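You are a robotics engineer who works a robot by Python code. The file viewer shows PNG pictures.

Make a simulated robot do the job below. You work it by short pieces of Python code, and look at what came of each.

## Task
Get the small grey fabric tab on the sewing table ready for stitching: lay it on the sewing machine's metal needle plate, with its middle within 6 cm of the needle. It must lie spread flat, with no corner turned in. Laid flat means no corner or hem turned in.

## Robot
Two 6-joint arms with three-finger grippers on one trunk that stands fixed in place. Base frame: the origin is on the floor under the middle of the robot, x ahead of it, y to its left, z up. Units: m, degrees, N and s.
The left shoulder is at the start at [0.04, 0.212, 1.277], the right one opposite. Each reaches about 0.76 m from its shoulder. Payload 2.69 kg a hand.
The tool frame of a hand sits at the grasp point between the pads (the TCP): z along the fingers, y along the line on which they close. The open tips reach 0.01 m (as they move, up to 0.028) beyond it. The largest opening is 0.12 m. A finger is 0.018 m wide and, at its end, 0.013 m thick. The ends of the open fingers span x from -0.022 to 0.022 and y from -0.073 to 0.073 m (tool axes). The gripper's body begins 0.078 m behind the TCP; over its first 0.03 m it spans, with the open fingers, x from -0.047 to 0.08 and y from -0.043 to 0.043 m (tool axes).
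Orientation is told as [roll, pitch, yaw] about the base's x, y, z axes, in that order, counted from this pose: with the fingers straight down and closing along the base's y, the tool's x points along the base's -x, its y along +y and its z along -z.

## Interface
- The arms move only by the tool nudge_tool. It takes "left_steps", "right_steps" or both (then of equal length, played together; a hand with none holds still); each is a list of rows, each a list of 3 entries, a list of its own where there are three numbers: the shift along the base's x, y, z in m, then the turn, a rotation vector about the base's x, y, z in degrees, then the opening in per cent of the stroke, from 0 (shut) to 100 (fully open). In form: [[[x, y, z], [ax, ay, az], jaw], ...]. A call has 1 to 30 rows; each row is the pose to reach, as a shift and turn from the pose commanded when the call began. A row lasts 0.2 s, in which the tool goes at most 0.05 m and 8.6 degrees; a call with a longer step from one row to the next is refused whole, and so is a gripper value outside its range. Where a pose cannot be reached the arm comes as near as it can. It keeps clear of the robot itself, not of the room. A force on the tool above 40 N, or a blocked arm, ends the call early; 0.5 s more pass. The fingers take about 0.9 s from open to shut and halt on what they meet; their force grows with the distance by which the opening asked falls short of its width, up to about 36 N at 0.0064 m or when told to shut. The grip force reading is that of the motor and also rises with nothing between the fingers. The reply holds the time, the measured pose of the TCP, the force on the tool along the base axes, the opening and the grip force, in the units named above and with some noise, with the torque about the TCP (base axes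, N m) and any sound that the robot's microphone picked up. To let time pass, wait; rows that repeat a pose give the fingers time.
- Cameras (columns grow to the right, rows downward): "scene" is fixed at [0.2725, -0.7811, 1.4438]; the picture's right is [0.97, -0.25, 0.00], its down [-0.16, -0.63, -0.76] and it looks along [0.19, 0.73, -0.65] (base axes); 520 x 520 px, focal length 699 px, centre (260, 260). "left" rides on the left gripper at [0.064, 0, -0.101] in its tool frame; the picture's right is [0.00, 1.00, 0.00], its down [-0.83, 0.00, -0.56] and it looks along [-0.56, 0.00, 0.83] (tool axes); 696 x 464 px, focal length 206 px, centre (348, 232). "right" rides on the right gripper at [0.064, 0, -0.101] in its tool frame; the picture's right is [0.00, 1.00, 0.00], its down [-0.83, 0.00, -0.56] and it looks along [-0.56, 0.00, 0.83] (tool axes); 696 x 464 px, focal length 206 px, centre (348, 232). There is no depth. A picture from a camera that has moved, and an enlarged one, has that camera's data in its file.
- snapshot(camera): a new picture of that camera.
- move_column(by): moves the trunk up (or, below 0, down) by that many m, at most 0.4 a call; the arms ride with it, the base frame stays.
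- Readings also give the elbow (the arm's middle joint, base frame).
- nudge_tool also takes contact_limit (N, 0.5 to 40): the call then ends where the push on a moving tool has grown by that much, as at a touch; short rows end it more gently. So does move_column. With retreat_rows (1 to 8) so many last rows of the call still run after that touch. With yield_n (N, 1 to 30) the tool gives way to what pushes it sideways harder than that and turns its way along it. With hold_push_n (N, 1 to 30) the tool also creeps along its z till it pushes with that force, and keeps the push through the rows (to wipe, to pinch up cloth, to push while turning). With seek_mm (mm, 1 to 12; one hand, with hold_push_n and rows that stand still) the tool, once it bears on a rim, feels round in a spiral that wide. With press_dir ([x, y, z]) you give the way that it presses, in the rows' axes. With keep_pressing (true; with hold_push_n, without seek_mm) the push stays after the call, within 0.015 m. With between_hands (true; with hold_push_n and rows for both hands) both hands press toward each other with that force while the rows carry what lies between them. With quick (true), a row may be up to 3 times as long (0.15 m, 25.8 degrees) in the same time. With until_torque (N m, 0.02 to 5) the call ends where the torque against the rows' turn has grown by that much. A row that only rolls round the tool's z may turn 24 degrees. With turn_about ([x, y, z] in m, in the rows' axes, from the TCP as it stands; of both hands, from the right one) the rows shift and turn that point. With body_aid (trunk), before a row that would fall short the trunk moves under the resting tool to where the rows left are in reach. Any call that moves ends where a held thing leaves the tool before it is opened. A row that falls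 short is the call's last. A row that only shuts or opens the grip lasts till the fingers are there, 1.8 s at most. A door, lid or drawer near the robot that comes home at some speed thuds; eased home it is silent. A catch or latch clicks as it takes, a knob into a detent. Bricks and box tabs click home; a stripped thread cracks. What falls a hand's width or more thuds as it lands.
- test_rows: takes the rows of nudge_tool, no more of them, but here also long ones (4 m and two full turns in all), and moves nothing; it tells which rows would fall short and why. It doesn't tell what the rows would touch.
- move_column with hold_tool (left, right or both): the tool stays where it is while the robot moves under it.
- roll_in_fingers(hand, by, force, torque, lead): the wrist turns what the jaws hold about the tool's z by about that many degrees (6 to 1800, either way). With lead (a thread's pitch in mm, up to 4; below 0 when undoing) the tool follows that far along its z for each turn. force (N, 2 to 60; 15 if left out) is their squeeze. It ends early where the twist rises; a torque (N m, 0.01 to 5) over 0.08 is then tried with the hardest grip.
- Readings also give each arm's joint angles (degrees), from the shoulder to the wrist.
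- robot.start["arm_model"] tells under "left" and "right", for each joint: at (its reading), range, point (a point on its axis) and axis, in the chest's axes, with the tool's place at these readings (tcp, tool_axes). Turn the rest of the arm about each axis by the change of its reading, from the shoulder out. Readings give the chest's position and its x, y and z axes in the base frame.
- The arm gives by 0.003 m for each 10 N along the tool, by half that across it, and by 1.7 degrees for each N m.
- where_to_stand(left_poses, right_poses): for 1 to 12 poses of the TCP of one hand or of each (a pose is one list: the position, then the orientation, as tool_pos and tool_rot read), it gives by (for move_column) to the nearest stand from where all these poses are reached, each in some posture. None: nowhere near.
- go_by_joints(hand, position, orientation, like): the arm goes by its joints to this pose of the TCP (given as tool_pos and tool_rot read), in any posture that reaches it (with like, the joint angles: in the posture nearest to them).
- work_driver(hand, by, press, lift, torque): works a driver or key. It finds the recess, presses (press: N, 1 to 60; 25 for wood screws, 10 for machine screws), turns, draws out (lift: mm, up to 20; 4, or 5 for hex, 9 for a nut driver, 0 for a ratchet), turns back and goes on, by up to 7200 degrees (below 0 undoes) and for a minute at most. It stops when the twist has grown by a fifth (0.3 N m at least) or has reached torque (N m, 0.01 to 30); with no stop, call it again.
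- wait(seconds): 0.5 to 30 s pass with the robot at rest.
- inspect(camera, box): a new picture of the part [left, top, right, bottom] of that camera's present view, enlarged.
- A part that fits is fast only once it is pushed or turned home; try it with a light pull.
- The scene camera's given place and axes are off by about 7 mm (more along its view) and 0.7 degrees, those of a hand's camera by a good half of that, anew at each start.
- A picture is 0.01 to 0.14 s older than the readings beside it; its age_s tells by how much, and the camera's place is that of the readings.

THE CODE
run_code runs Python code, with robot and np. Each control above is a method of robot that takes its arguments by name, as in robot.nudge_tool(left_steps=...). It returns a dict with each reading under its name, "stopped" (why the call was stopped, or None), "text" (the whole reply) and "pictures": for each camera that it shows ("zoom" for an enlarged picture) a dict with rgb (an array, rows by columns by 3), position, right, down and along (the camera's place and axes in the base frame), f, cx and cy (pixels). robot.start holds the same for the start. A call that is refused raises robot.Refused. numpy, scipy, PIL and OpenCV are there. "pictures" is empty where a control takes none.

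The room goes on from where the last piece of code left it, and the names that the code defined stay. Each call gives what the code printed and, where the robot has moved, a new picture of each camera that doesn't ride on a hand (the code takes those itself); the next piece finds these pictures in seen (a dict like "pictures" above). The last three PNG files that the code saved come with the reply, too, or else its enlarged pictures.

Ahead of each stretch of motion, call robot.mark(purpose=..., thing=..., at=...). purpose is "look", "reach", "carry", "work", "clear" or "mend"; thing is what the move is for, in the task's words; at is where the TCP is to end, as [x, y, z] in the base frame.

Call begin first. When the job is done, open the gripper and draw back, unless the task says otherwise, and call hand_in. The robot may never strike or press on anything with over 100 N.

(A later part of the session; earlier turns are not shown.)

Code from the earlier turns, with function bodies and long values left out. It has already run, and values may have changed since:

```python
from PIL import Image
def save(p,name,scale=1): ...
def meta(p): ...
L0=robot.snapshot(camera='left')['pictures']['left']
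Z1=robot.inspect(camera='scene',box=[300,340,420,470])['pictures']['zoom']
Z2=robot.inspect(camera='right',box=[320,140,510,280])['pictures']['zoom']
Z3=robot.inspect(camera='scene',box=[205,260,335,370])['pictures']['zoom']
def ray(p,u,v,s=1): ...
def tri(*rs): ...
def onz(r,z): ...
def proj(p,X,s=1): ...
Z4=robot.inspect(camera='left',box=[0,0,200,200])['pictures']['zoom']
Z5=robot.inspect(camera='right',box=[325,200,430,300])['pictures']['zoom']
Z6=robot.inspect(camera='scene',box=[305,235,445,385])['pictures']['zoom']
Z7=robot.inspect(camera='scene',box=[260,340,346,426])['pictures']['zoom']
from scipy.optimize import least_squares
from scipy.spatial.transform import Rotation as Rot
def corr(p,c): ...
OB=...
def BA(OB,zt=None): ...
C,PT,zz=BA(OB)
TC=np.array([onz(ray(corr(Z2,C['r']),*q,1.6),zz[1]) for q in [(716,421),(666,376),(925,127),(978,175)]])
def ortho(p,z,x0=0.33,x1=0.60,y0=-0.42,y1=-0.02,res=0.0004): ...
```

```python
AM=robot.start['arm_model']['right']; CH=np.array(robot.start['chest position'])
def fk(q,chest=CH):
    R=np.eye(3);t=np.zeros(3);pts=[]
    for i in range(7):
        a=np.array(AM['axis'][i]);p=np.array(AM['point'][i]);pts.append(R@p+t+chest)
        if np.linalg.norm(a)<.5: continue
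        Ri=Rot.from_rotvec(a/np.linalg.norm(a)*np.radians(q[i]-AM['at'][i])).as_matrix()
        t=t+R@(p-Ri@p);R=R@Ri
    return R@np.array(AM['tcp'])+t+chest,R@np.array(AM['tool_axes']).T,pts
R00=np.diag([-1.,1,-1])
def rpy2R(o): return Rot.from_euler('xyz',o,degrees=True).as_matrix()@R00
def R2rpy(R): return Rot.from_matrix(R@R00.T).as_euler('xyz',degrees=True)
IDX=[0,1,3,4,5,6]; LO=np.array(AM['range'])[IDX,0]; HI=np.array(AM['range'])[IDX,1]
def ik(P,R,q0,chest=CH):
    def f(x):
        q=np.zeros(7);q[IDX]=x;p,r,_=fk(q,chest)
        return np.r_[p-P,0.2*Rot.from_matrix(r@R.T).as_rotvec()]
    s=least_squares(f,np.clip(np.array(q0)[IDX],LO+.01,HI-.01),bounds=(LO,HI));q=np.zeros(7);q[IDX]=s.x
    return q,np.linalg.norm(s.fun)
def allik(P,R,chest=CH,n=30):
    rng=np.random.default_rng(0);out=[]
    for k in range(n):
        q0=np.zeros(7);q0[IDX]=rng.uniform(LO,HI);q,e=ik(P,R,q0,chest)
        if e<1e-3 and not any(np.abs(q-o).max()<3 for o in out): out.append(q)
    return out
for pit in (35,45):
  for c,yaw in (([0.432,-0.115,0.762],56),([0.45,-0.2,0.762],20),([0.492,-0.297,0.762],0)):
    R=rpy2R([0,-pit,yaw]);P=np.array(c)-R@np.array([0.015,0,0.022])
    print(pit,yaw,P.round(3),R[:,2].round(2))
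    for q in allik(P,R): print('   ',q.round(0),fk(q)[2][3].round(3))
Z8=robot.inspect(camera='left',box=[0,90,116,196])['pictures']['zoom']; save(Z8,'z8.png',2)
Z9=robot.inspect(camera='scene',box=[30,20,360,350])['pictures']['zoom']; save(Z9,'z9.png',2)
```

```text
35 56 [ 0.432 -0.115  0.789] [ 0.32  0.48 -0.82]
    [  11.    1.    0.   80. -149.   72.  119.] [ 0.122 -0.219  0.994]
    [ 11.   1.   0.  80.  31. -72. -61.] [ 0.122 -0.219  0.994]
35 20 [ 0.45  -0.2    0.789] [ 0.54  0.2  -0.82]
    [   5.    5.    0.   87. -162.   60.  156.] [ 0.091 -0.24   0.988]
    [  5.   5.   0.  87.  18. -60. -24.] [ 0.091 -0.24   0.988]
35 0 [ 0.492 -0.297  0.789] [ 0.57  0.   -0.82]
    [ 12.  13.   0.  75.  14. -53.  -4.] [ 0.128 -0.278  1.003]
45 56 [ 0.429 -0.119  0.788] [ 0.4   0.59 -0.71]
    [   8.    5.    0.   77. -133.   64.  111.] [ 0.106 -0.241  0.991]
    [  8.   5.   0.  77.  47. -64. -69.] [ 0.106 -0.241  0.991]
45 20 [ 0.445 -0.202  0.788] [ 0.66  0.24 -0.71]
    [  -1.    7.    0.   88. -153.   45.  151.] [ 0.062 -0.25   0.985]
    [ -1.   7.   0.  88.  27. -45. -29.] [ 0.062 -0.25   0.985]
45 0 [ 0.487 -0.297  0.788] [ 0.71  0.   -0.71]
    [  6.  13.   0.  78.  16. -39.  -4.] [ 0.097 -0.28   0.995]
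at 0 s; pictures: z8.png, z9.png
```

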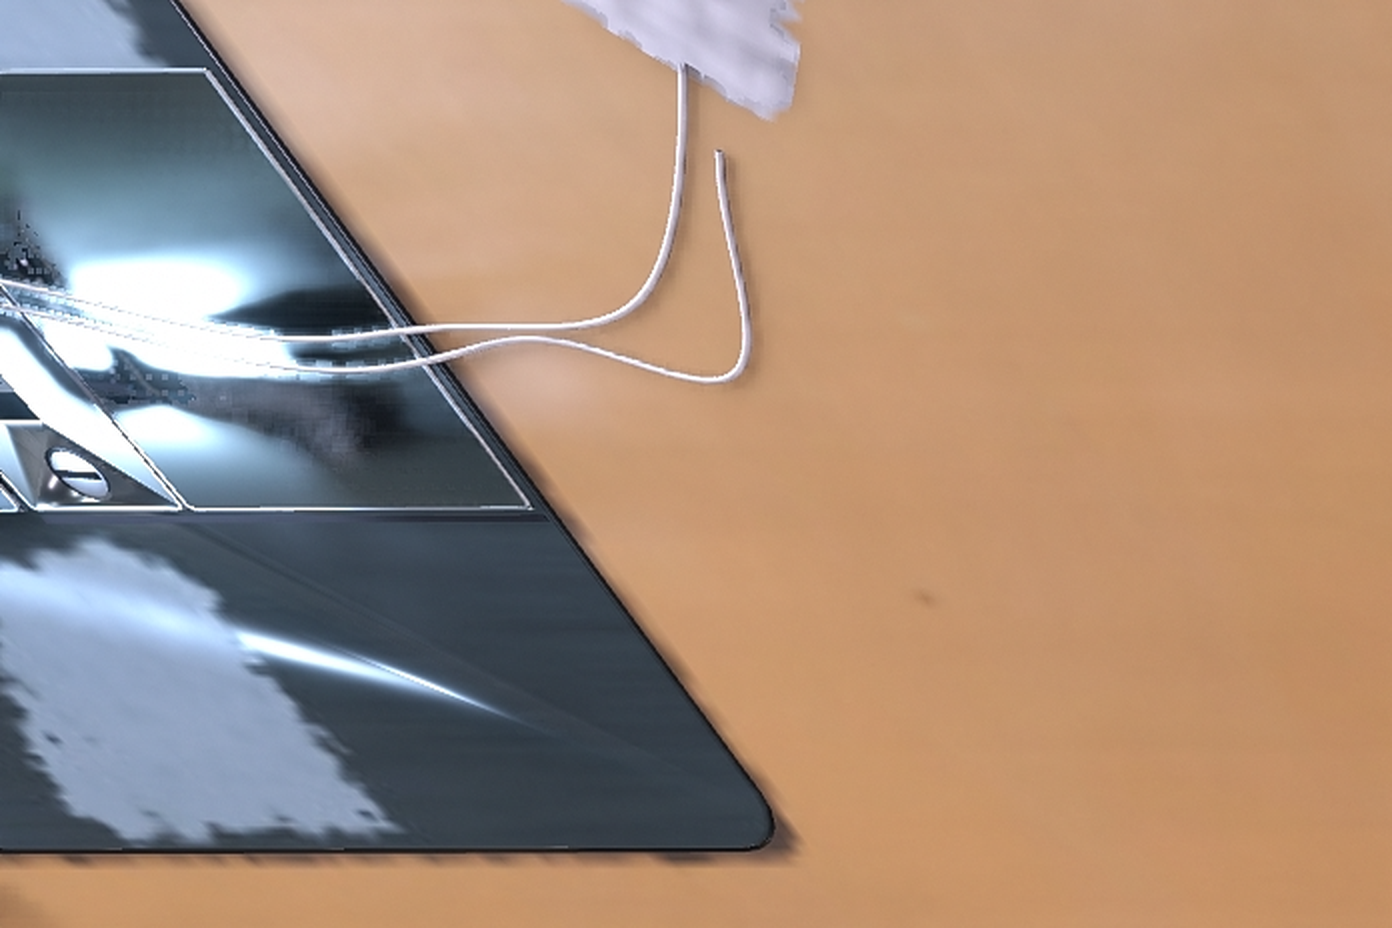

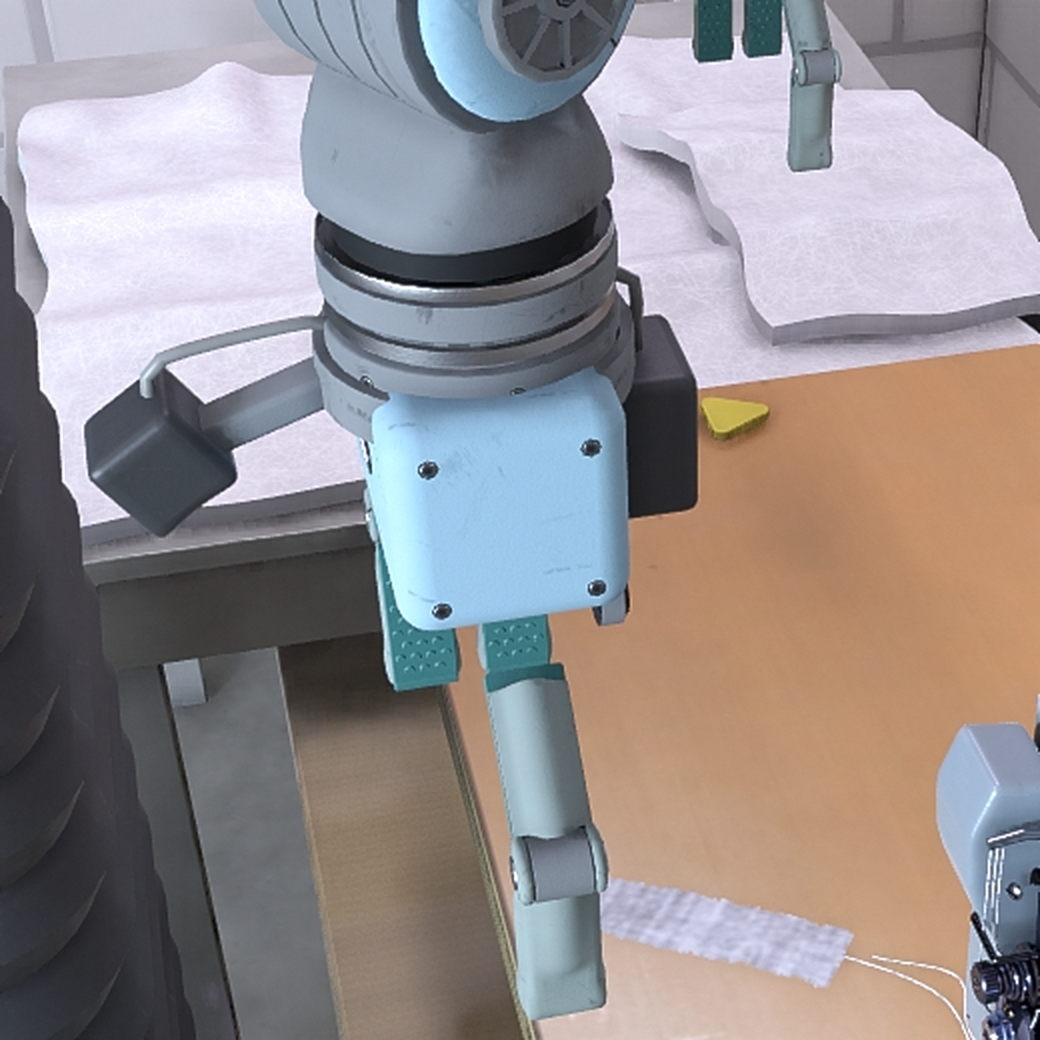

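```python
def toolR(yaw,pit,w=0.080,extra=0.0):
    # contact line between the two lowest finger edges is level and has the heading of the tab
    a=np.array([0.009,-(w/2+0.006),0]); b=np.array([0.022,(w/2+0.006),0])
    e=(b-a)/np.linalg.norm(b-a); z=np.array([0,0,1.]); T=np.array([np.cross(e,z),e,z]).T
    return Rot.from_euler('z',yaw,degrees=True).as_matrix()@Rot.from_euler('x',extra,degrees=True).as_matrix()@rpy2R([0,-pit,0])@T.T
q0=np.array(robot.start['right_joint angles'])
R=toolR(56.2,42);print(R2rpy(R))
P=np.array([0.432,-0.115,0.762+0.07])-R@np.array([0.0155,0,0.022]);print(P)
q1,e=ik(P,R,[8,5,0,77,47,-64,-69]);print(q1,e)
for s in np.linspace(0,1,11):
    p,r,pts=fk(q0+(q1-q0)*s);print(round(s,1),p.round(3),r[:,2].round(2),'elbow',pts[3].round(3),'wrist',pts[5].round(3))
p0=np.array(robot.start['right_tool_pos'])
print(robot.test_rows(right_steps=[[(P-p0).tolist(),Rot.from_matrix(R@R00.T).as_rotvec(degrees=True).tolist(),67]])['text'])
# finger tip corners in the tool frame, from the hand camera
def tool_ray(p,u,v,s,pos,rot):
    o,d=ray(p,u,v,s);Rt=rpy2R(rot);return Rt.T@(o-np.array(pos)),Rt.T@d
for q in [(840,240),(786,402),(765,465),(722,592)]:
    o,d=tool_ray(Z2,*q,1.6,p0,robot.start['right_tool_rot']);print((o+d*(0.06-o[1])/d[1]).round(4))
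```

```text
[  7.18026811 -41.49454738  45.43408353]
[ 0.43195777 -0.1189615   0.85861869]
[  8.85965047   5.16760317   0.          94.91006241  39.54179902
 -79.09378119 -46.80163541] 3.970544392610543e-12
0.0 [ 0.322 -0.356  1.064] [ 0.  0. -1.] elbow [ 0.156 -0.426  1.445] wrist [ 0.322 -0.356  1.285]
0.1 [ 0.333 -0.376  1.054] [ 0.09  0.07 -0.99] elbow [ 0.125 -0.466  1.404] wrist [ 0.313 -0.392  1.273]
0.2 [ 0.341 -0.392  1.038] [ 0.18  0.13 -0.98] elbow [ 0.096 -0.493  1.353] wrist [ 0.302 -0.421  1.253]
0.3 [ 0.349 -0.401  1.014] [ 0.25  0.18 -0.95] elbow [ 0.073 -0.506  1.295] wrist [ 0.293 -0.44   1.224]
0.4 [ 0.357 -0.401  0.985] [ 0.32  0.22 -0.92] elbow [ 0.057 -0.505  1.233] wrist [ 0.287 -0.45   1.188]
0.5 [ 0.366 -0.389  0.952] [ 0.37  0.26 -0.89] elbow [ 0.05  -0.489  1.171] wrist [ 0.286 -0.446  1.149]
0.6 [ 0.378 -0.362  0.919] [ 0.4   0.31 -0.86] elbow [ 0.051 -0.459  1.114] wrist [ 0.289 -0.43   1.11 ]
0.7 [ 0.391 -0.322  0.89 ] [ 0.42  0.36 -0.84] elbow [ 0.059 -0.417  1.064] wrist [ 0.299 -0.4    1.074]
0.8 [ 0.406 -0.266  0.867] [ 0.42  0.42 -0.81] elbow [ 0.074 -0.365  1.026] wrist [ 0.313 -0.358  1.045]
0.9 [ 0.42  -0.198  0.856] [ 0.4   0.48 -0.78] elbow [ 0.092 -0.305  1.002] wrist [ 0.331 -0.304  1.027]
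1.0 [ 0.432 -0.119  0.859] [ 0.37  0.56 -0.74] elbow [ 0.111 -0.241  0.992] wrist [ 0.35  -0.242  1.022]
right hand would fall short: row 1 (row 1: joint 2 at its end (1 is at the shoulder); short by 0.219 m and 41.0 degrees; another posture of the arm reaches the last pose; with body_aid the robot looks for a place from which the rows are in reach)
[ 0.0292  0.06   -0.0031]
[ 0.0122  0.06   -0.0034]
[ 0.0047  0.06   -0.0035]
[-0.0122  0.06   -0.0037]
at 0 s; pictures: scene
```

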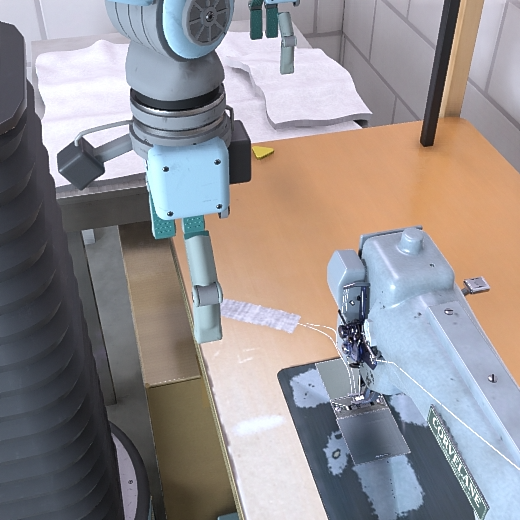

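```python
F1=robot.inspect(camera='right',box=[215,165,515,285])['pictures']['zoom']; save(F1,'f1.png',2)
F2=robot.inspect(camera='left',box=[215,165,515,285])['pictures']['zoom']; save(F2,'f2.png',2)
```

```text
at 0 s; pictures: f1.png, f2.png
```

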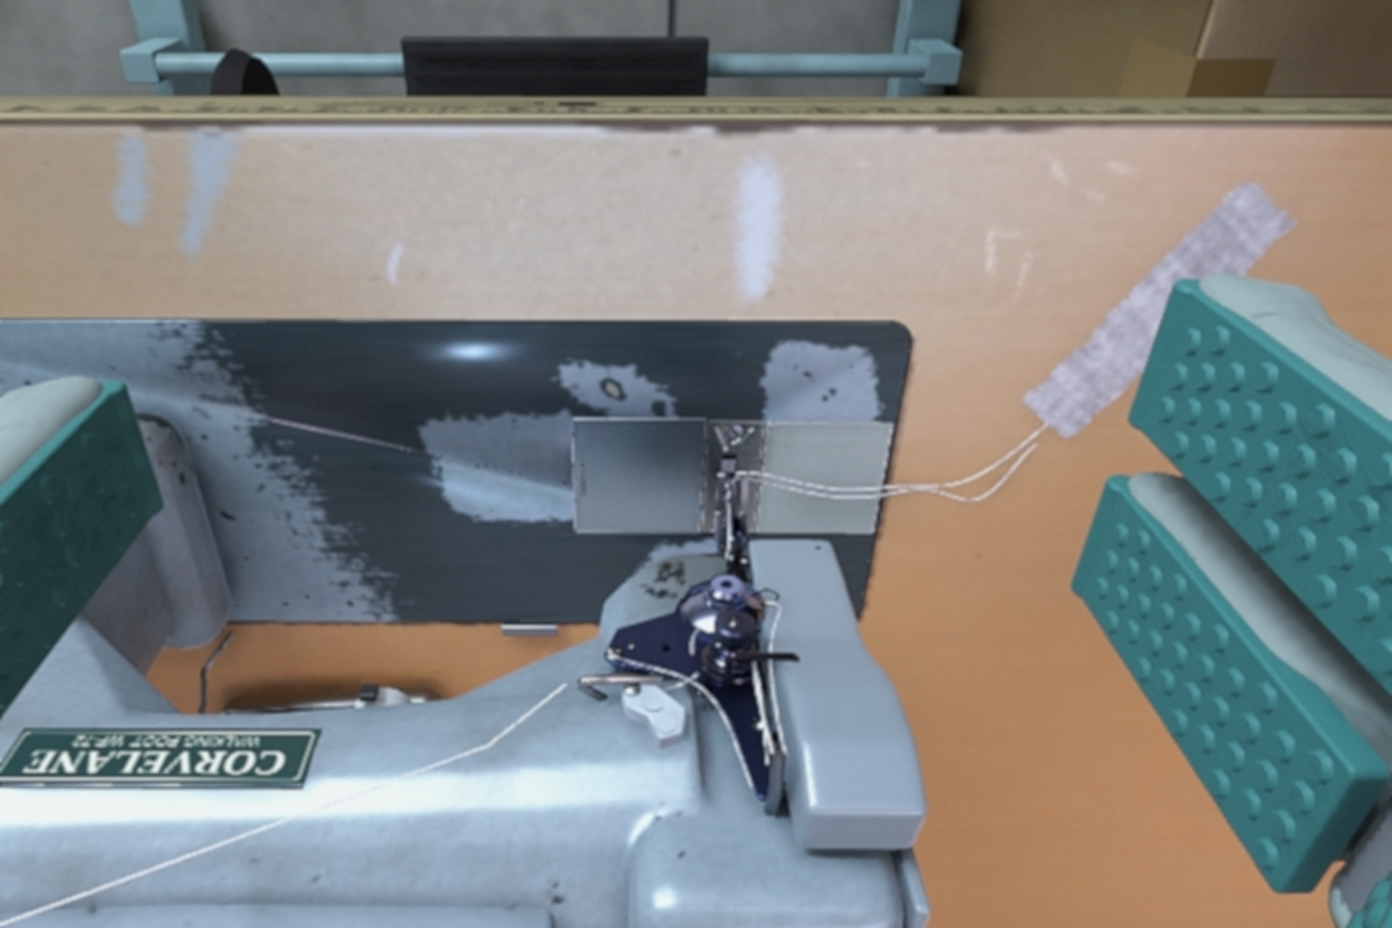

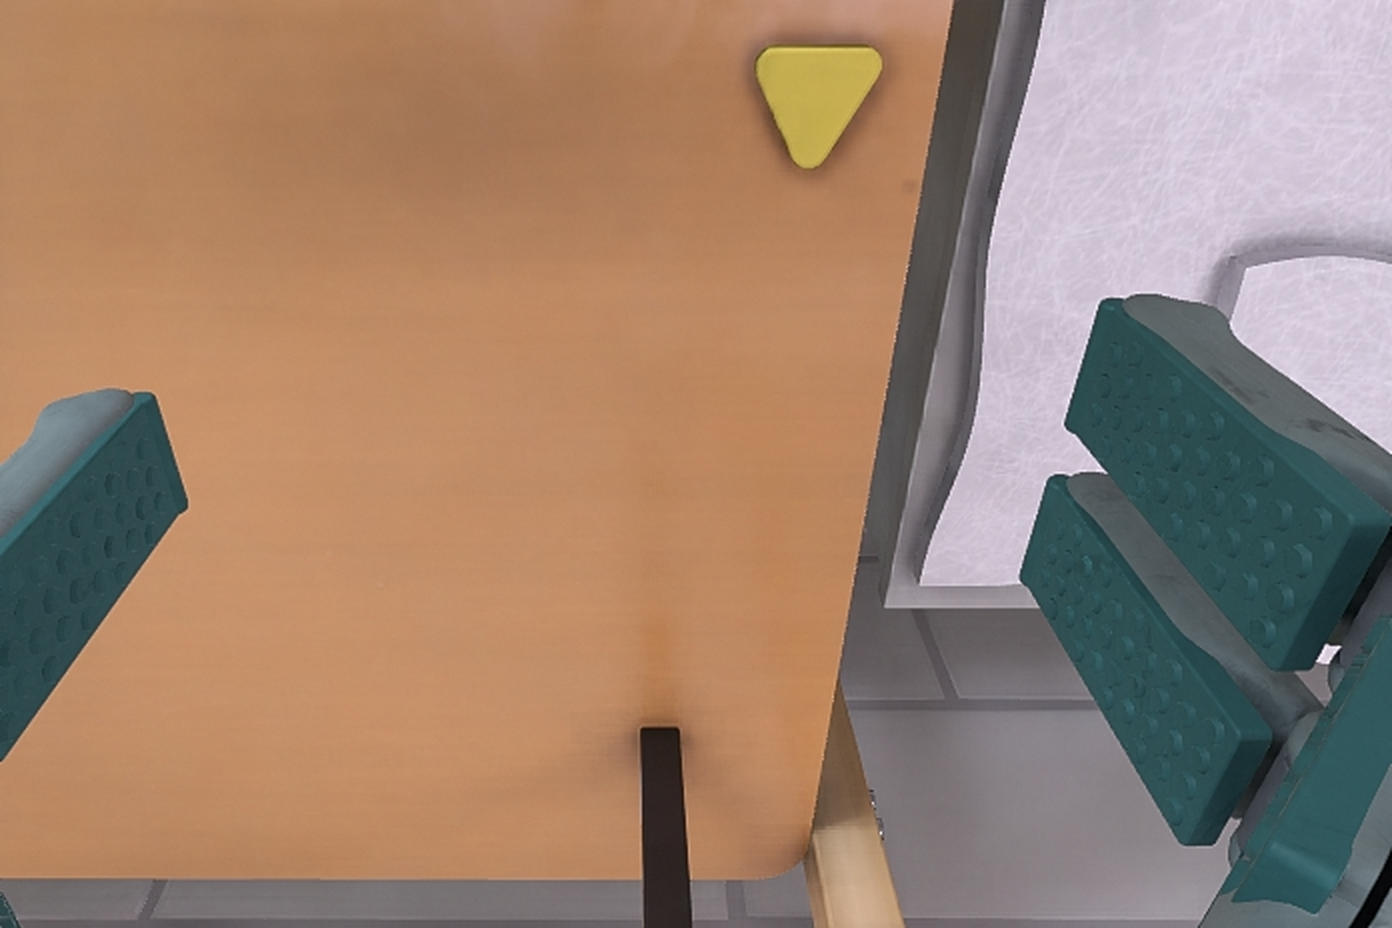

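```python
FT=np.array([[.022,.06,.01],[.004,.06,.01],[-.004,.06,.01],[-.022,.06,.01],[.009,-.06,.01],[-.009,-.06,.01]])
FP={'r':(F1,[(1175,280),(1128,422),(1108,478),(1071,586),(125,382),(163,509)]),'l':(F2,[(1102,299),(1064,425),(1050,476),(1019,579),(154,393),(188,507)])}
def nominal(p):
    q=dict(p);q['position']=np.array([0.064,0,-0.101]);q['right']=np.array([0,1.,0]);q['down']=np.array([-0.8315,0,-0.5555]);q['along']=np.array([-0.5555,0,0.8315]);return q
def intool(p,pos,rot):
    Rt=rpy2R(rot);q=dict(p);q['position']=Rt.T@(p['position']-np.array(pos))
    for k in('right','down','along'): q[k]=Rt.T@p[k]
    return q
print(meta(intool(F1,robot.start['right_tool_pos'],robot.start['right_tool_rot'])))
print(meta(intool(F2,robot.start['left_tool_pos'],robot.start['left_tool_rot'])))
print(robot.snapshot(camera='right')['text'])
def BA(OB,zt=None):
    names=list(OB)
    X0=np.array([tri(*[ray(p,u,v,s) for c,p,u,v,s in OB[n][1]])[0] for n in names])
    def res(x):
        C={'s':x[:6],'r':x[6:12],'l':x[12:18]}; zb,ztab=x[18:20]; X=x[20:].reshape(-1,3); r=[]
        r+=list(C['s']/np.array([.004,.004,.007,.007,.007,.007]))
        for k in 'rl':
            r+=list(C[k]/np.array([.0025,.0025,.004,.004,.004,.004]))
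            pc=corr(nominal(FP[k][0]),C[k])
            for P,uv in zip(FT,FP[k][1]): r+=list((proj(pc,P,2)-uv)/6)
        r.append((zb-ztab-0.001)/0.003)
        if zt is not None: r.append((ztab-zt)/0.001)
        for n,P in zip(names,X):
            pl,obs=OB[n]
            if pl: r.append((P[2]-(zb if pl=='bed' else ztab))/0.0005)
            for c,p,u,v,s in obs:
                r+=list((proj(corr(p,C[c]),P,s)-[u,v])/(1.0*s))
        return np.array(r)
    sol=least_squares(res,np.r_[np.zeros(18),.76,.76,X0.ravel()],loss='soft_l1',x_scale=0.001)
    x=sol.x; print('cost',sol.cost,'z',x[18:20]); print(x[:18].reshape(3,6).round(4))
    return {'s':x[:6],'r':x[6:12],'l':x[12:18]},dict(zip(names,x[20:].reshape(-1,3).round(4))),x[18:20]
C,PT,zz=BA(OB)
for k,v in PT.items(): print(k,v)
TC=np.array([onz(ray(corr(Z2,C['r']),*q,1.6),zz[1]+.001) for q in [(716,421),(666,376),(925,127),(978,175)]]);print(TC,TC.mean(0))
HP=np.array([[x,y,z] for x in(-.022,.022) for y in(-.078,.078) for z in(0.012,-0.035)]+[[x,y,z] for x in(-.05,.09) for y in(-.045,.045) for z in(-.075,-.14)])
cen=TC.mean(0)
R=toolR(56.2,42);Pg=cen-R@np.array([0.0155,0,0.022])
P=Pg+np.array([-0.04,-0.015,0.075]);q1,e=ik(P,R,q1);print(P,q1)
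for s in np.linspace(0,1,11):
    p,r,pts=fk(q0+(q1-q0)*s);W=HP@r.T+p;i=W[:,0].argmax();print(round(s,1),p.round(3),'front',W[i].round(3),'minz',W[:,2].min().round(3))
```

```text
{'position': array([ 0.066     ,  0.00067453, -0.09999898]), 'right': array([4.10000000e-03, 1.00000127e+00, 1.45330803e-04]), 'down': array([-0.8318    ,  0.00336883, -0.55509497]), 'along': array([-0.5551    ,  0.00214823,  0.83180502]), 'f': 477.3, 'cx': 308.6, 'cy': 248.2, 'age_s': 0.051}
{'position': array([ 0.06399856, -0.00069968, -0.10099893]), 'right': array([-0.00170932,  1.00000844, -0.00294535]), 'down': array([-0.83121239, -0.00306894, -0.55599549]), 'along': array([-0.55600359,  0.00139153,  0.83119884]), 'f': 477.3, 'cx': 308.6, 'cy': 248.2, 'age_s': 0.03}
taken
cost 12.37664157657997 z [0.75708729 0.7570633 ]
[[-0.0041  0.0032  0.0031  0.0001 -0.0017 -0.0008]
 [-0.0014 -0.0027  0.0099 -0.0011 -0.0026 -0.0011]
 [ 0.0004 -0.0023 -0.0016  0.001  -0.      0.0013]]
Rfo [ 0.483  -0.3764  0.757 ]
Rbo [ 0.5493 -0.3763  0.7571]
Rfi [ 0.4829 -0.3127  0.7572]
Rbi [ 0.5495 -0.3126  0.757 ]
Lfo [ 0.4855 -0.2233  0.757 ]
Lbo [ 0.5488 -0.2229  0.7572]
Lfi [ 0.4857 -0.2838  0.7571]
screw [ 0.4904 -0.2982  0.757 ]
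spot [ 0.4672 -0.3575  0.7572]
dot [ 0.4687 -0.2545  0.757 ]
thr [ 0.4964 -0.152   0.757 ]
thr2 [ 0.4851 -0.1495  0.757 ]
mark [ 0.5643 -0.1654  0.7567]
tabA [ 0.4925 -0.1384  0.758 ]
knob1 [ 0.4795 -0.3154  0.8856]
knob2 [ 0.4741 -0.3156  0.9124]
guide [ 0.4766 -0.3079  0.9671]
guide2 [ 0.4797 -0.2951  0.9237]
cscrew [ 0.4905 -0.2744  0.849 ]
toeR [ 0.5024 -0.3061  0.7759]
toeL [ 0.5025 -0.2942  0.776 ]
hole [ 0.5165 -0.2992  0.7545]
thrbend [ 0.4958 -0.3957  0.9471]
[[ 0.4921 -0.1385  0.7581]
 [ 0.4709 -0.1647  0.7581]
 [ 0.3701 -0.096   0.7581]
 [ 0.3874 -0.0701  0.7581]] [ 0.430125 -0.117325  0.7581  ]
[ 0.39008277 -0.1362865   0.85971869] [  0.70900789   9.81643135   0.         104.48028206  43.48000723
 -78.99179304 -44.40813927]
0.0 [ 0.322 -0.356  1.064] front [ 0.372 -0.401  1.139] minz 1.052
0.1 [ 0.325 -0.371  1.05 ] front [ 0.375 -0.417  1.126] minz 1.032
0.2 [ 0.328 -0.382  1.031] front [ 0.376 -0.427  1.107] minz 1.007
0.3 [ 0.331 -0.385  1.006] front [ 0.376 -0.43   1.084] minz 0.979
0.4 [ 0.335 -0.38   0.978] front [ 0.386 -0.442  0.962] minz 0.948
0.5 [ 0.34  -0.366  0.948] front [ 0.397 -0.423  0.934] minz 0.917
0.6 [ 0.347 -0.341  0.919] front [ 0.409 -0.394  0.907] minz 0.887
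0.7 [ 0.357 -0.304  0.892] front [ 0.422 -0.353  0.884] minz 0.861
0.8 [ 0.368 -0.258  0.872] front [ 0.437 -0.301  0.866] minz 0.841
0.9 [ 0.379 -0.201  0.86 ] front [ 0.452 -0.239  0.856] minz 0.829
1.0 [ 0.39  -0.136  0.86 ] front [ 0.466 -0.168  0.858] minz 0.829
at 0 s; pictures: none, as the robot has not moved
```

```python
robot.mark(purpose='reach',thing='small grey fabric tab',at=Pg.round(4).tolist())
r=robot.go_by_joints(hand='right',position=P.tolist(),orientation=R2rpy(R).tolist(),like=q1.tolist())
print(r['text'])
cmdP,cmdR=P.copy(),R.copy()
R1=robot.snapshot(camera='right')['pictures']['right']; save(R1,'r1.png',2)
Image.fromarray(ortho(corr(R1,C['r']),zz[1])).save('o.png')
```

```text
time_s: 3.3
left_tool_pos: [0.5514, 0.2119, 0.9861]
left_tool_rot: [-0.1, 0.0, -0.2]
left_wrist_force: [0.1, -0.2, 0.1]
left_torque: [-0.01, 0.0, 0.01]
left_grip_width: 0.1201
left_gripper_force: 0.1
left_joint angles: [63.3, -0.1, 0.0, 42.1, -0.1, -105.5, 0.0]
left_elbow: [0.3123, 0.2098, 1.1735]
right_tool_pos: [0.3898, -0.1366, 0.8598]
right_tool_rot: [6.9, -41.3, 45.5]
right_wrist_force: [0.1, 0.4, 0.0]
right_torque: [-0.01, 0.0, 0.02]
right_grip_width: 0.1198
right_gripper_force: 0.1
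right_joint angles: [0.5, 10.1, 0.0, 104.6, 43.4, -78.9, -44.3]
right_elbow: [0.0706, -0.2624, 0.9896]
trunk travel left (down, up): [-0.404, 0.093]
chest position: [-0.001, -0.0023, 1.2766]
chest axes: [[1.0, 0.0, -0.0002], [0.0, 1.0, -0.0002], [0.0002, 0.0002, 1.0]]
at 3 s; pictures: scene, r1.png, o.png
```

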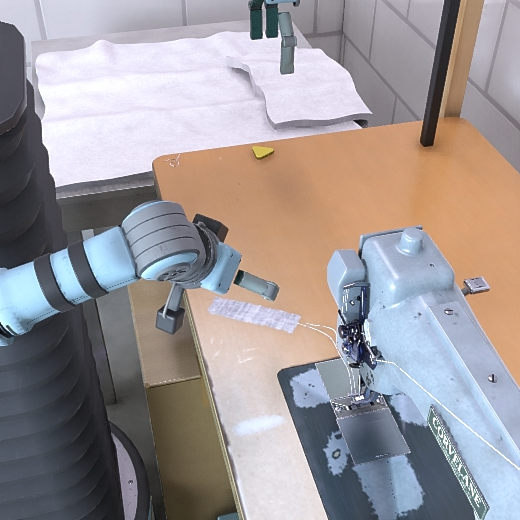

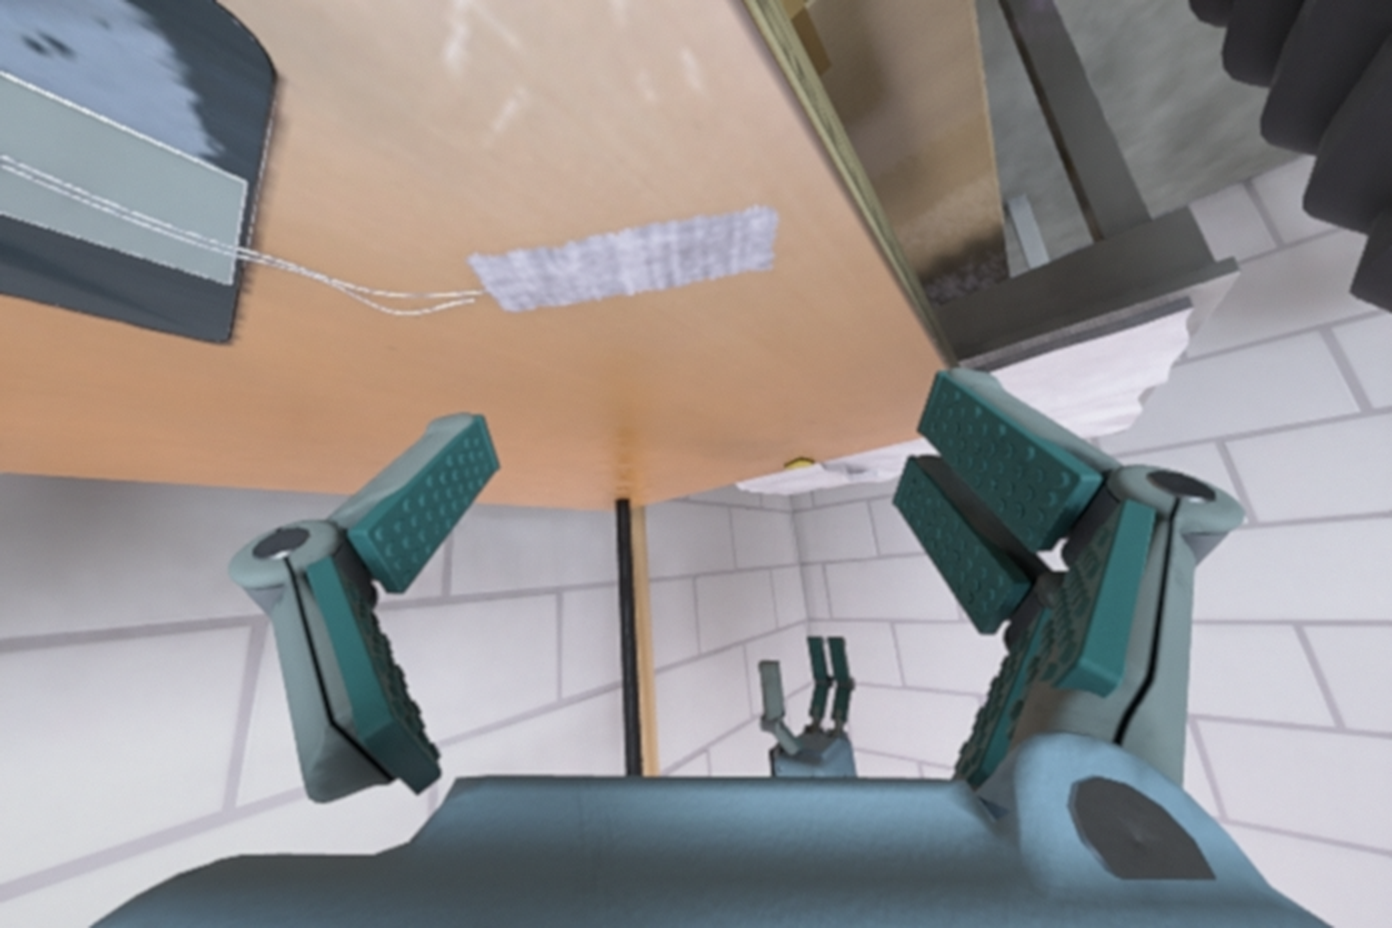

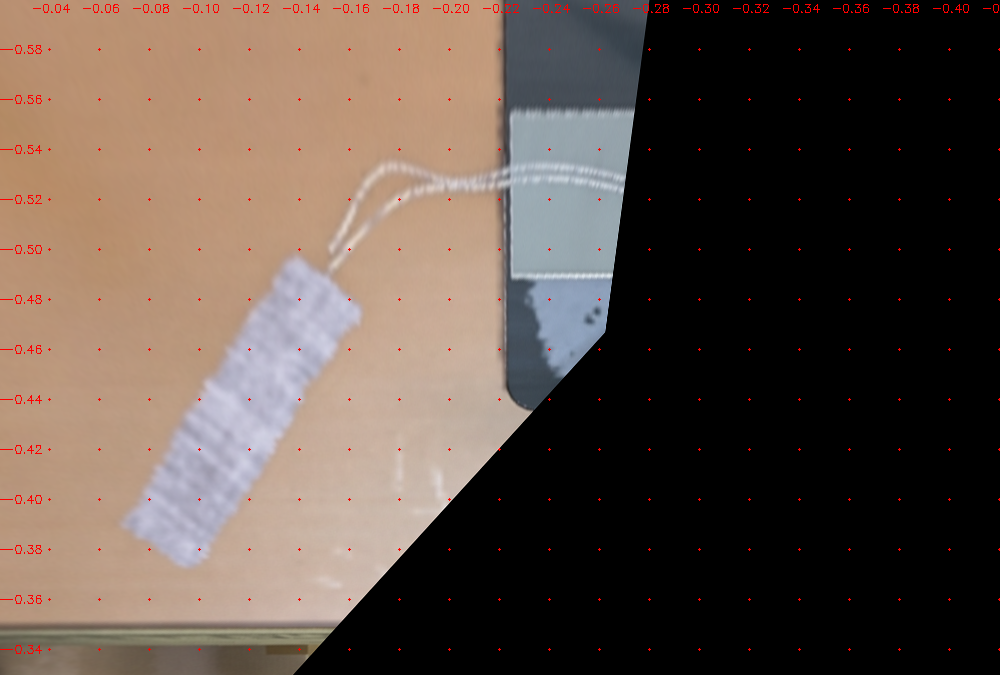

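```python
OB['Lfo'][1].append(('r',R1,246,182,2));OB['Lbo'][1].append(('r',R1,232,284,2));OB['thr'][1].append(('r',R1,474,299,2));OB['thr2'][1].append(('r',R1,486,292,2));OB['tabA'][1].append(('r',R1,503,312,2))
C,PT,zz=BA(OB)
for k in('Lfo','Lfi','Rfi','hole','knob1','knob2','cscrew','toeR'): print(k,PT[k])
TC=np.array([onz(ray(corr(R1,C['r']),*q,2),zz[1]+.001) for q in [(503,312),(468,256),(778,206),(773,268)]]);print(TC,TC.mean(0))
TC2=np.array([onz(ray(corr(Z2,C['r']),*q,1.6),zz[1]+.001) for q in [(716,421),(666,376),(925,127),(978,175)]]);print(TC2,TC2.mean(0))
cen=(TC.mean(0)+TC2.mean(0))/2; ax=TC[2]+TC[3]-TC[0]-TC[1]; yaw0=np.degrees(np.arctan2(-ax[0],ax[1]));print(cen,yaw0)
def rows_to(poses,jaws):
    return [[(p-cmdP).tolist(),Rot.from_matrix(r@cmdR.T).as_rotvec(degrees=True).tolist(),float(j)] for (p,r),j in zip(poses,jaws)]
def show(r):
    print('stopped',r['stopped'],'t',r['time_s']);print('\n'.join(l for l in r['text'].split('\n') if not l.startswith(('left','chest axes','trunk','time'))))
Rg=toolR(yaw0,42); TIP=np.array([0.0155,0,0.023])
Pg=cen-Rg@TIP; Pa=Pg+[0,0,0.012]
ss=[0.12,0.38,0.68,0.91,1.0]
poses=[(cmdP+(Pa-cmdP)*np.array([1-(1-s)**1.5,1-(1-s)**1.5,s]),Rot.from_rotvec(Rot.from_matrix(Rg@cmdR.T).as_rotvec()*s).as_matrix()@cmdR) for s in ss]
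rows=rows_to(poses,[88,76,67,67,67])
print(robot.test_rows(right_steps=rows)['text'])
if abs(zz[1]-0.76)<0.004 and abs(yaw0-56)<4:
    robot.mark(purpose='reach',thing='small grey fabric tab',at=Pg.round(4).tolist())
    r=robot.nudge_tool(right_steps=rows);show(r);cmdP,cmdR=poses[-1]
    R2=robot.snapshot(camera='right')['pictures']['right']; save(R2,'r2.png',2)
    F3=robot.inspect(camera='right',box=[230,150,490,290])['pictures']['zoom']; save(F3,'f3.png',2)
    Z10=robot.inspect(camera='scene',box=[160,240,330,410])['pictures']['zoom']; save(Z10,'z10.png',2)
```

```text
cost 17.32400967712075 z [0.75908112 0.75896921]
[[-0.0052  0.0041  0.0053  0.0018  0.001  -0.0007]
 [-0.001  -0.0032  0.0101 -0.0051 -0.004   0.0011]
 [ 0.0007 -0.0023 -0.0018  0.0001 -0.0026 -0.0022]]
Lfo [ 0.4863 -0.2241  0.759 ]
Lfi [ 0.4863 -0.2843  0.7591]
Rfi [ 0.4835 -0.3131  0.7592]
hole [ 0.5169 -0.2998  0.7565]
knob1 [ 0.4799 -0.3157  0.8866]
knob2 [ 0.4745 -0.3159  0.9133]
cscrew [ 0.491  -0.2749  0.8503]
toeR [ 0.5029 -0.3065  0.7778]
[[ 0.4956 -0.14    0.76  ]
 [ 0.4707 -0.1658  0.76  ]
 [ 0.3704 -0.0986  0.76  ]
 [ 0.3882 -0.071   0.76  ]] [ 0.431225 -0.11885   0.76    ]
[[ 0.4931 -0.1395  0.76  ]
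 [ 0.4718 -0.1656  0.76  ]
 [ 0.3715 -0.0972  0.76  ]
 [ 0.3887 -0.0714  0.76  ]] [ 0.431275 -0.118425  0.76    ]
[ 0.43125   -0.1186375  0.76     ] 56.7450009412584
every row is in reach
stopped None t 4.7
right_tool_pos: [0.4306, -0.123, 0.8004]
right_tool_rot: [7.2, -41.5, 46.1]
right_wrist_force: [0.5, 0.4, -0.5]
right_torque: [0.0, 0.05, -0.03]
right_grip_width: 0.0804
right_gripper_force: 0.0
right_joint angles: [8.6, 5.6, 0.0, 80.8, 43.1, -68.7, -57.2]
right_elbow: [0.1112, -0.2413, 0.9939]
right joints allow a turn about the tool's z of: [230.0, -110.0]
chest position: [-0.001, -0.0025, 1.2766]
at 5 s; pictures: scene, r2.png, f3.png, z10.png
```

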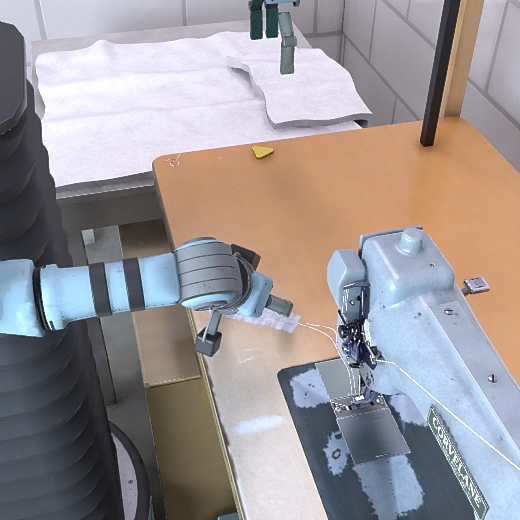

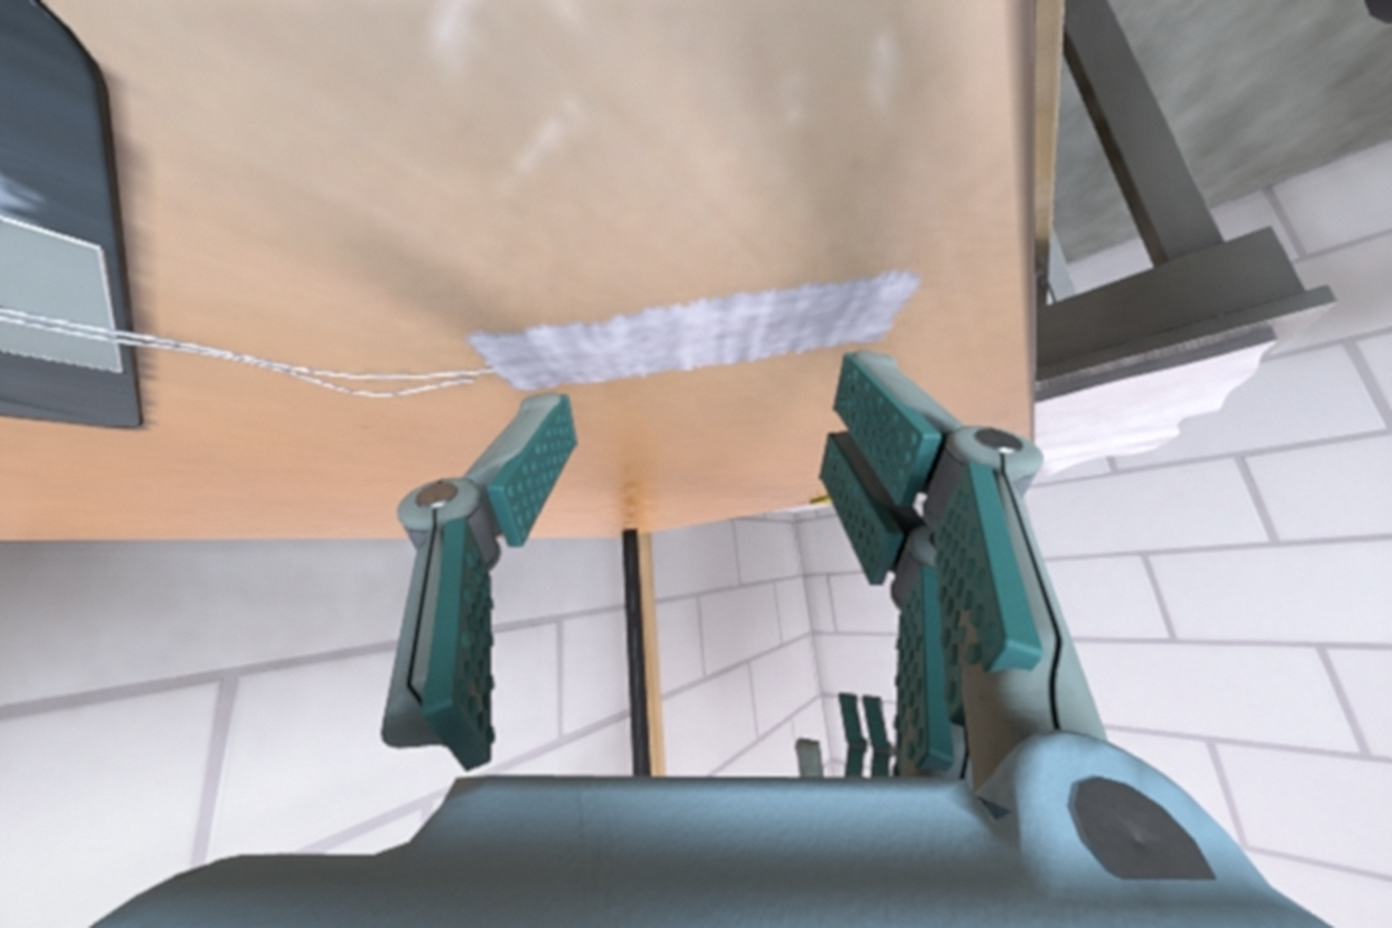

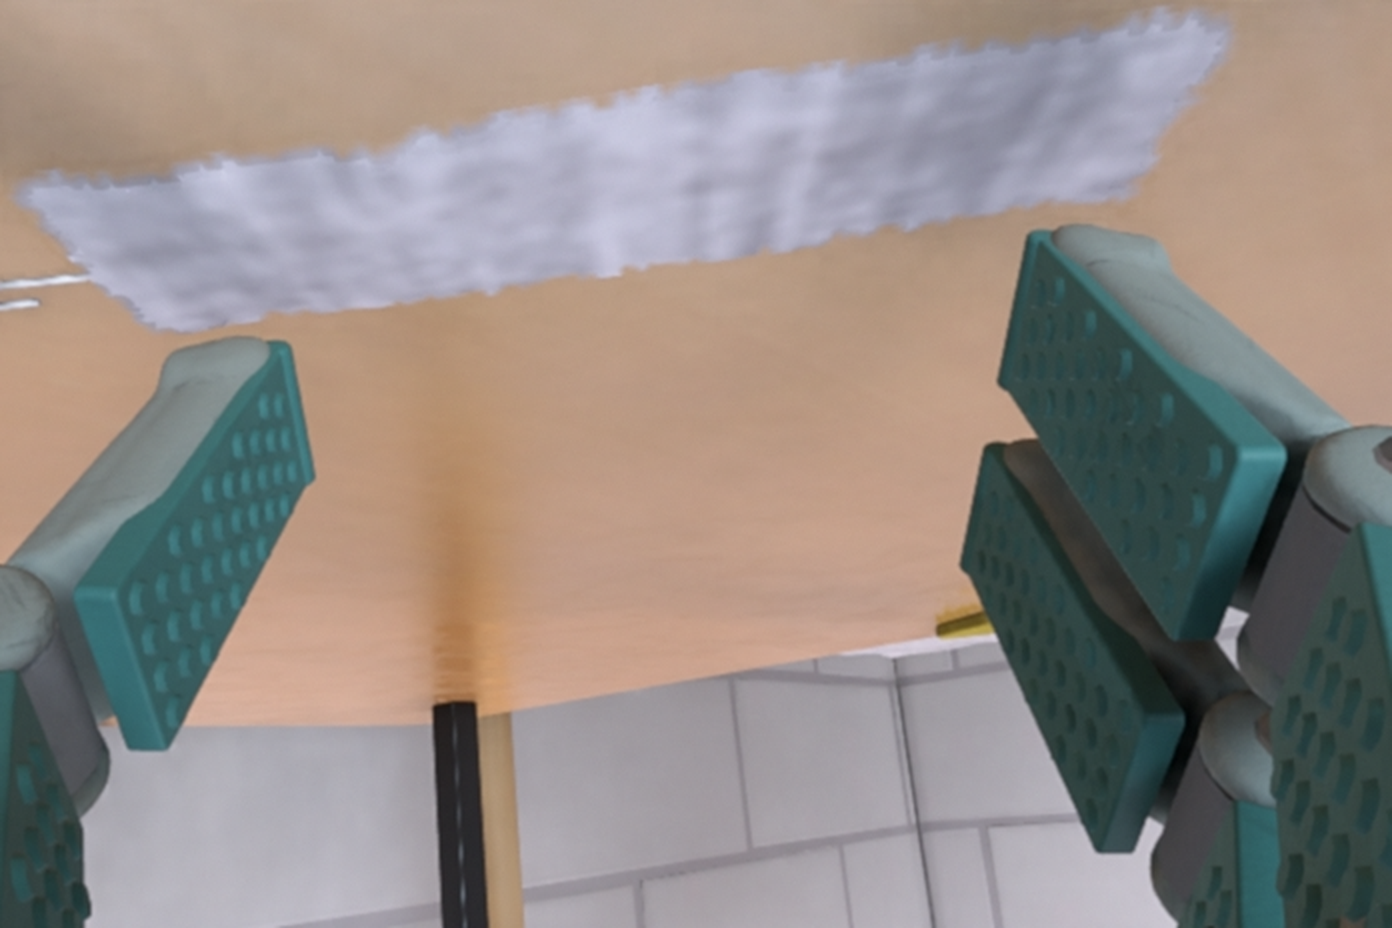

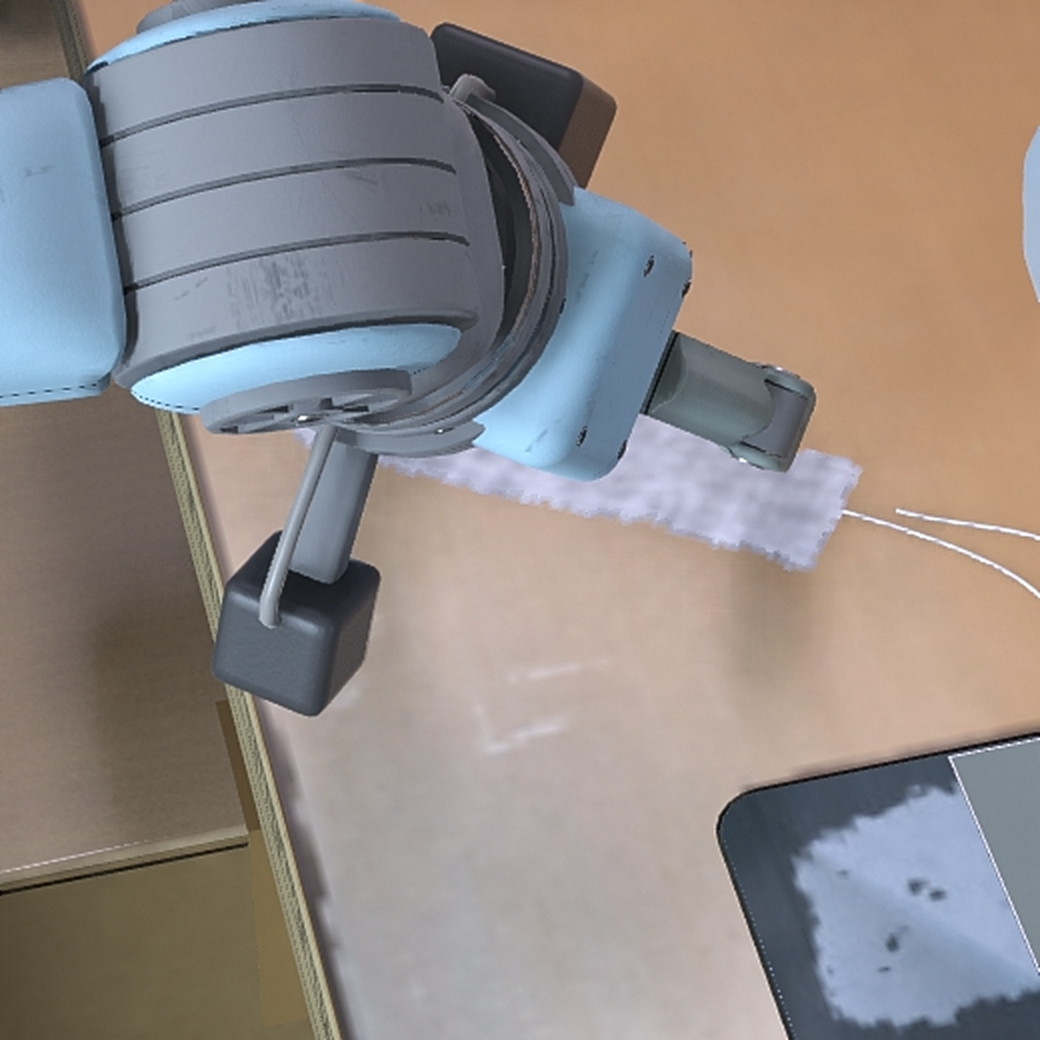

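```python
pc=corr(nominal(F3),C['r']);tips=[]
for q,y in [((1029,232),.0402),((998,380),.0402),((289,343),-.0402),((315,477),-.0402)]:
    o,d=ray(pc,*q,2);t=o+d*(y-o[1])/d[1];tips.append(t);print(t.round(4),(cmdP+cmdR@t).round(4))
TC3=np.array([onz(ray(corr(F3,C['r']),*q,2),zz[1]+.001) for q in [(160,332),(12,183),(1238,14),(1125,200)]]);print(TC3,TC3.mean(0))
mid=cmdP+cmdR@(tips[0]+tips[2])/2;print(mid)
if np.linalg.norm(mid[:2]-cen[:2])<0.005:
    poses=[(cmdP+[0,0,-d],cmdR) for d in [0.004,0.007,0.009,0.010,0.011,0.012,0.013,0.014,0.015,0.016,0.017]]
    r=robot.nudge_tool(right_steps=rows_to(poses,[67]*len(poses)),contact_limit=2.5);show(r)
    R2=robot.snapshot(camera='right')['pictures']['right']; save(R2,'r2.png',2)
    F4=robot.inspect(camera='right',box=[230,150,490,290])['pictures']['zoom']; save(F4,'f3.png',2)
```

```text
[0.022  0.0402 0.0224] [ 0.3967 -0.0971  0.7719]
[0.0047 0.0402 0.0227] [ 0.4058 -0.0876  0.7831]
[ 0.0089 -0.0402  0.0237] [ 0.4659 -0.14    0.772 ]
[-0.0088 -0.0402  0.0238] [ 0.4752 -0.1304  0.7837]
[[ 0.4929 -0.1398  0.76  ]
 [ 0.4703 -0.1675  0.76  ]
 [ 0.3716 -0.1009  0.76  ]
 [ 0.3894 -0.0728  0.76  ]] [ 0.43105 -0.12025  0.76   ]
[ 0.43128873 -0.11858375  0.77195733]
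stopped stopped in row 7 (right hand): the force on the tool changed by as much as was asked; the commanded pose now lies on the row's line, as far along as the tool got t 6.5
right_tool_pos: [0.4303, -0.1227, 0.7893]
right_tool_rot: [7.1, -41.5, 46.1]
right_wrist_force: [0.5, 0.1, 1.2]
right_torque: [0.01, 0.02, -0.01]
right_grip_width: 0.0804
right_gripper_force: 0.4
right_joint angles: [8.9, 5.3, 0.0, 78.0, 43.5, -66.8, -59.0]
right_elbow: [0.1159, -0.2385, 0.9918]
right joints allow a turn about the tool's z of: [230.0, -110.0]
chest position: [-0.001, -0.0024, 1.2766]
stopped in row 7 (right hand): the force on the tool changed by as much as was asked; the commanded pose now lies on the row's line, as far along as the tool got
at 6 s; pictures: scene, r2.png, f3.png
```

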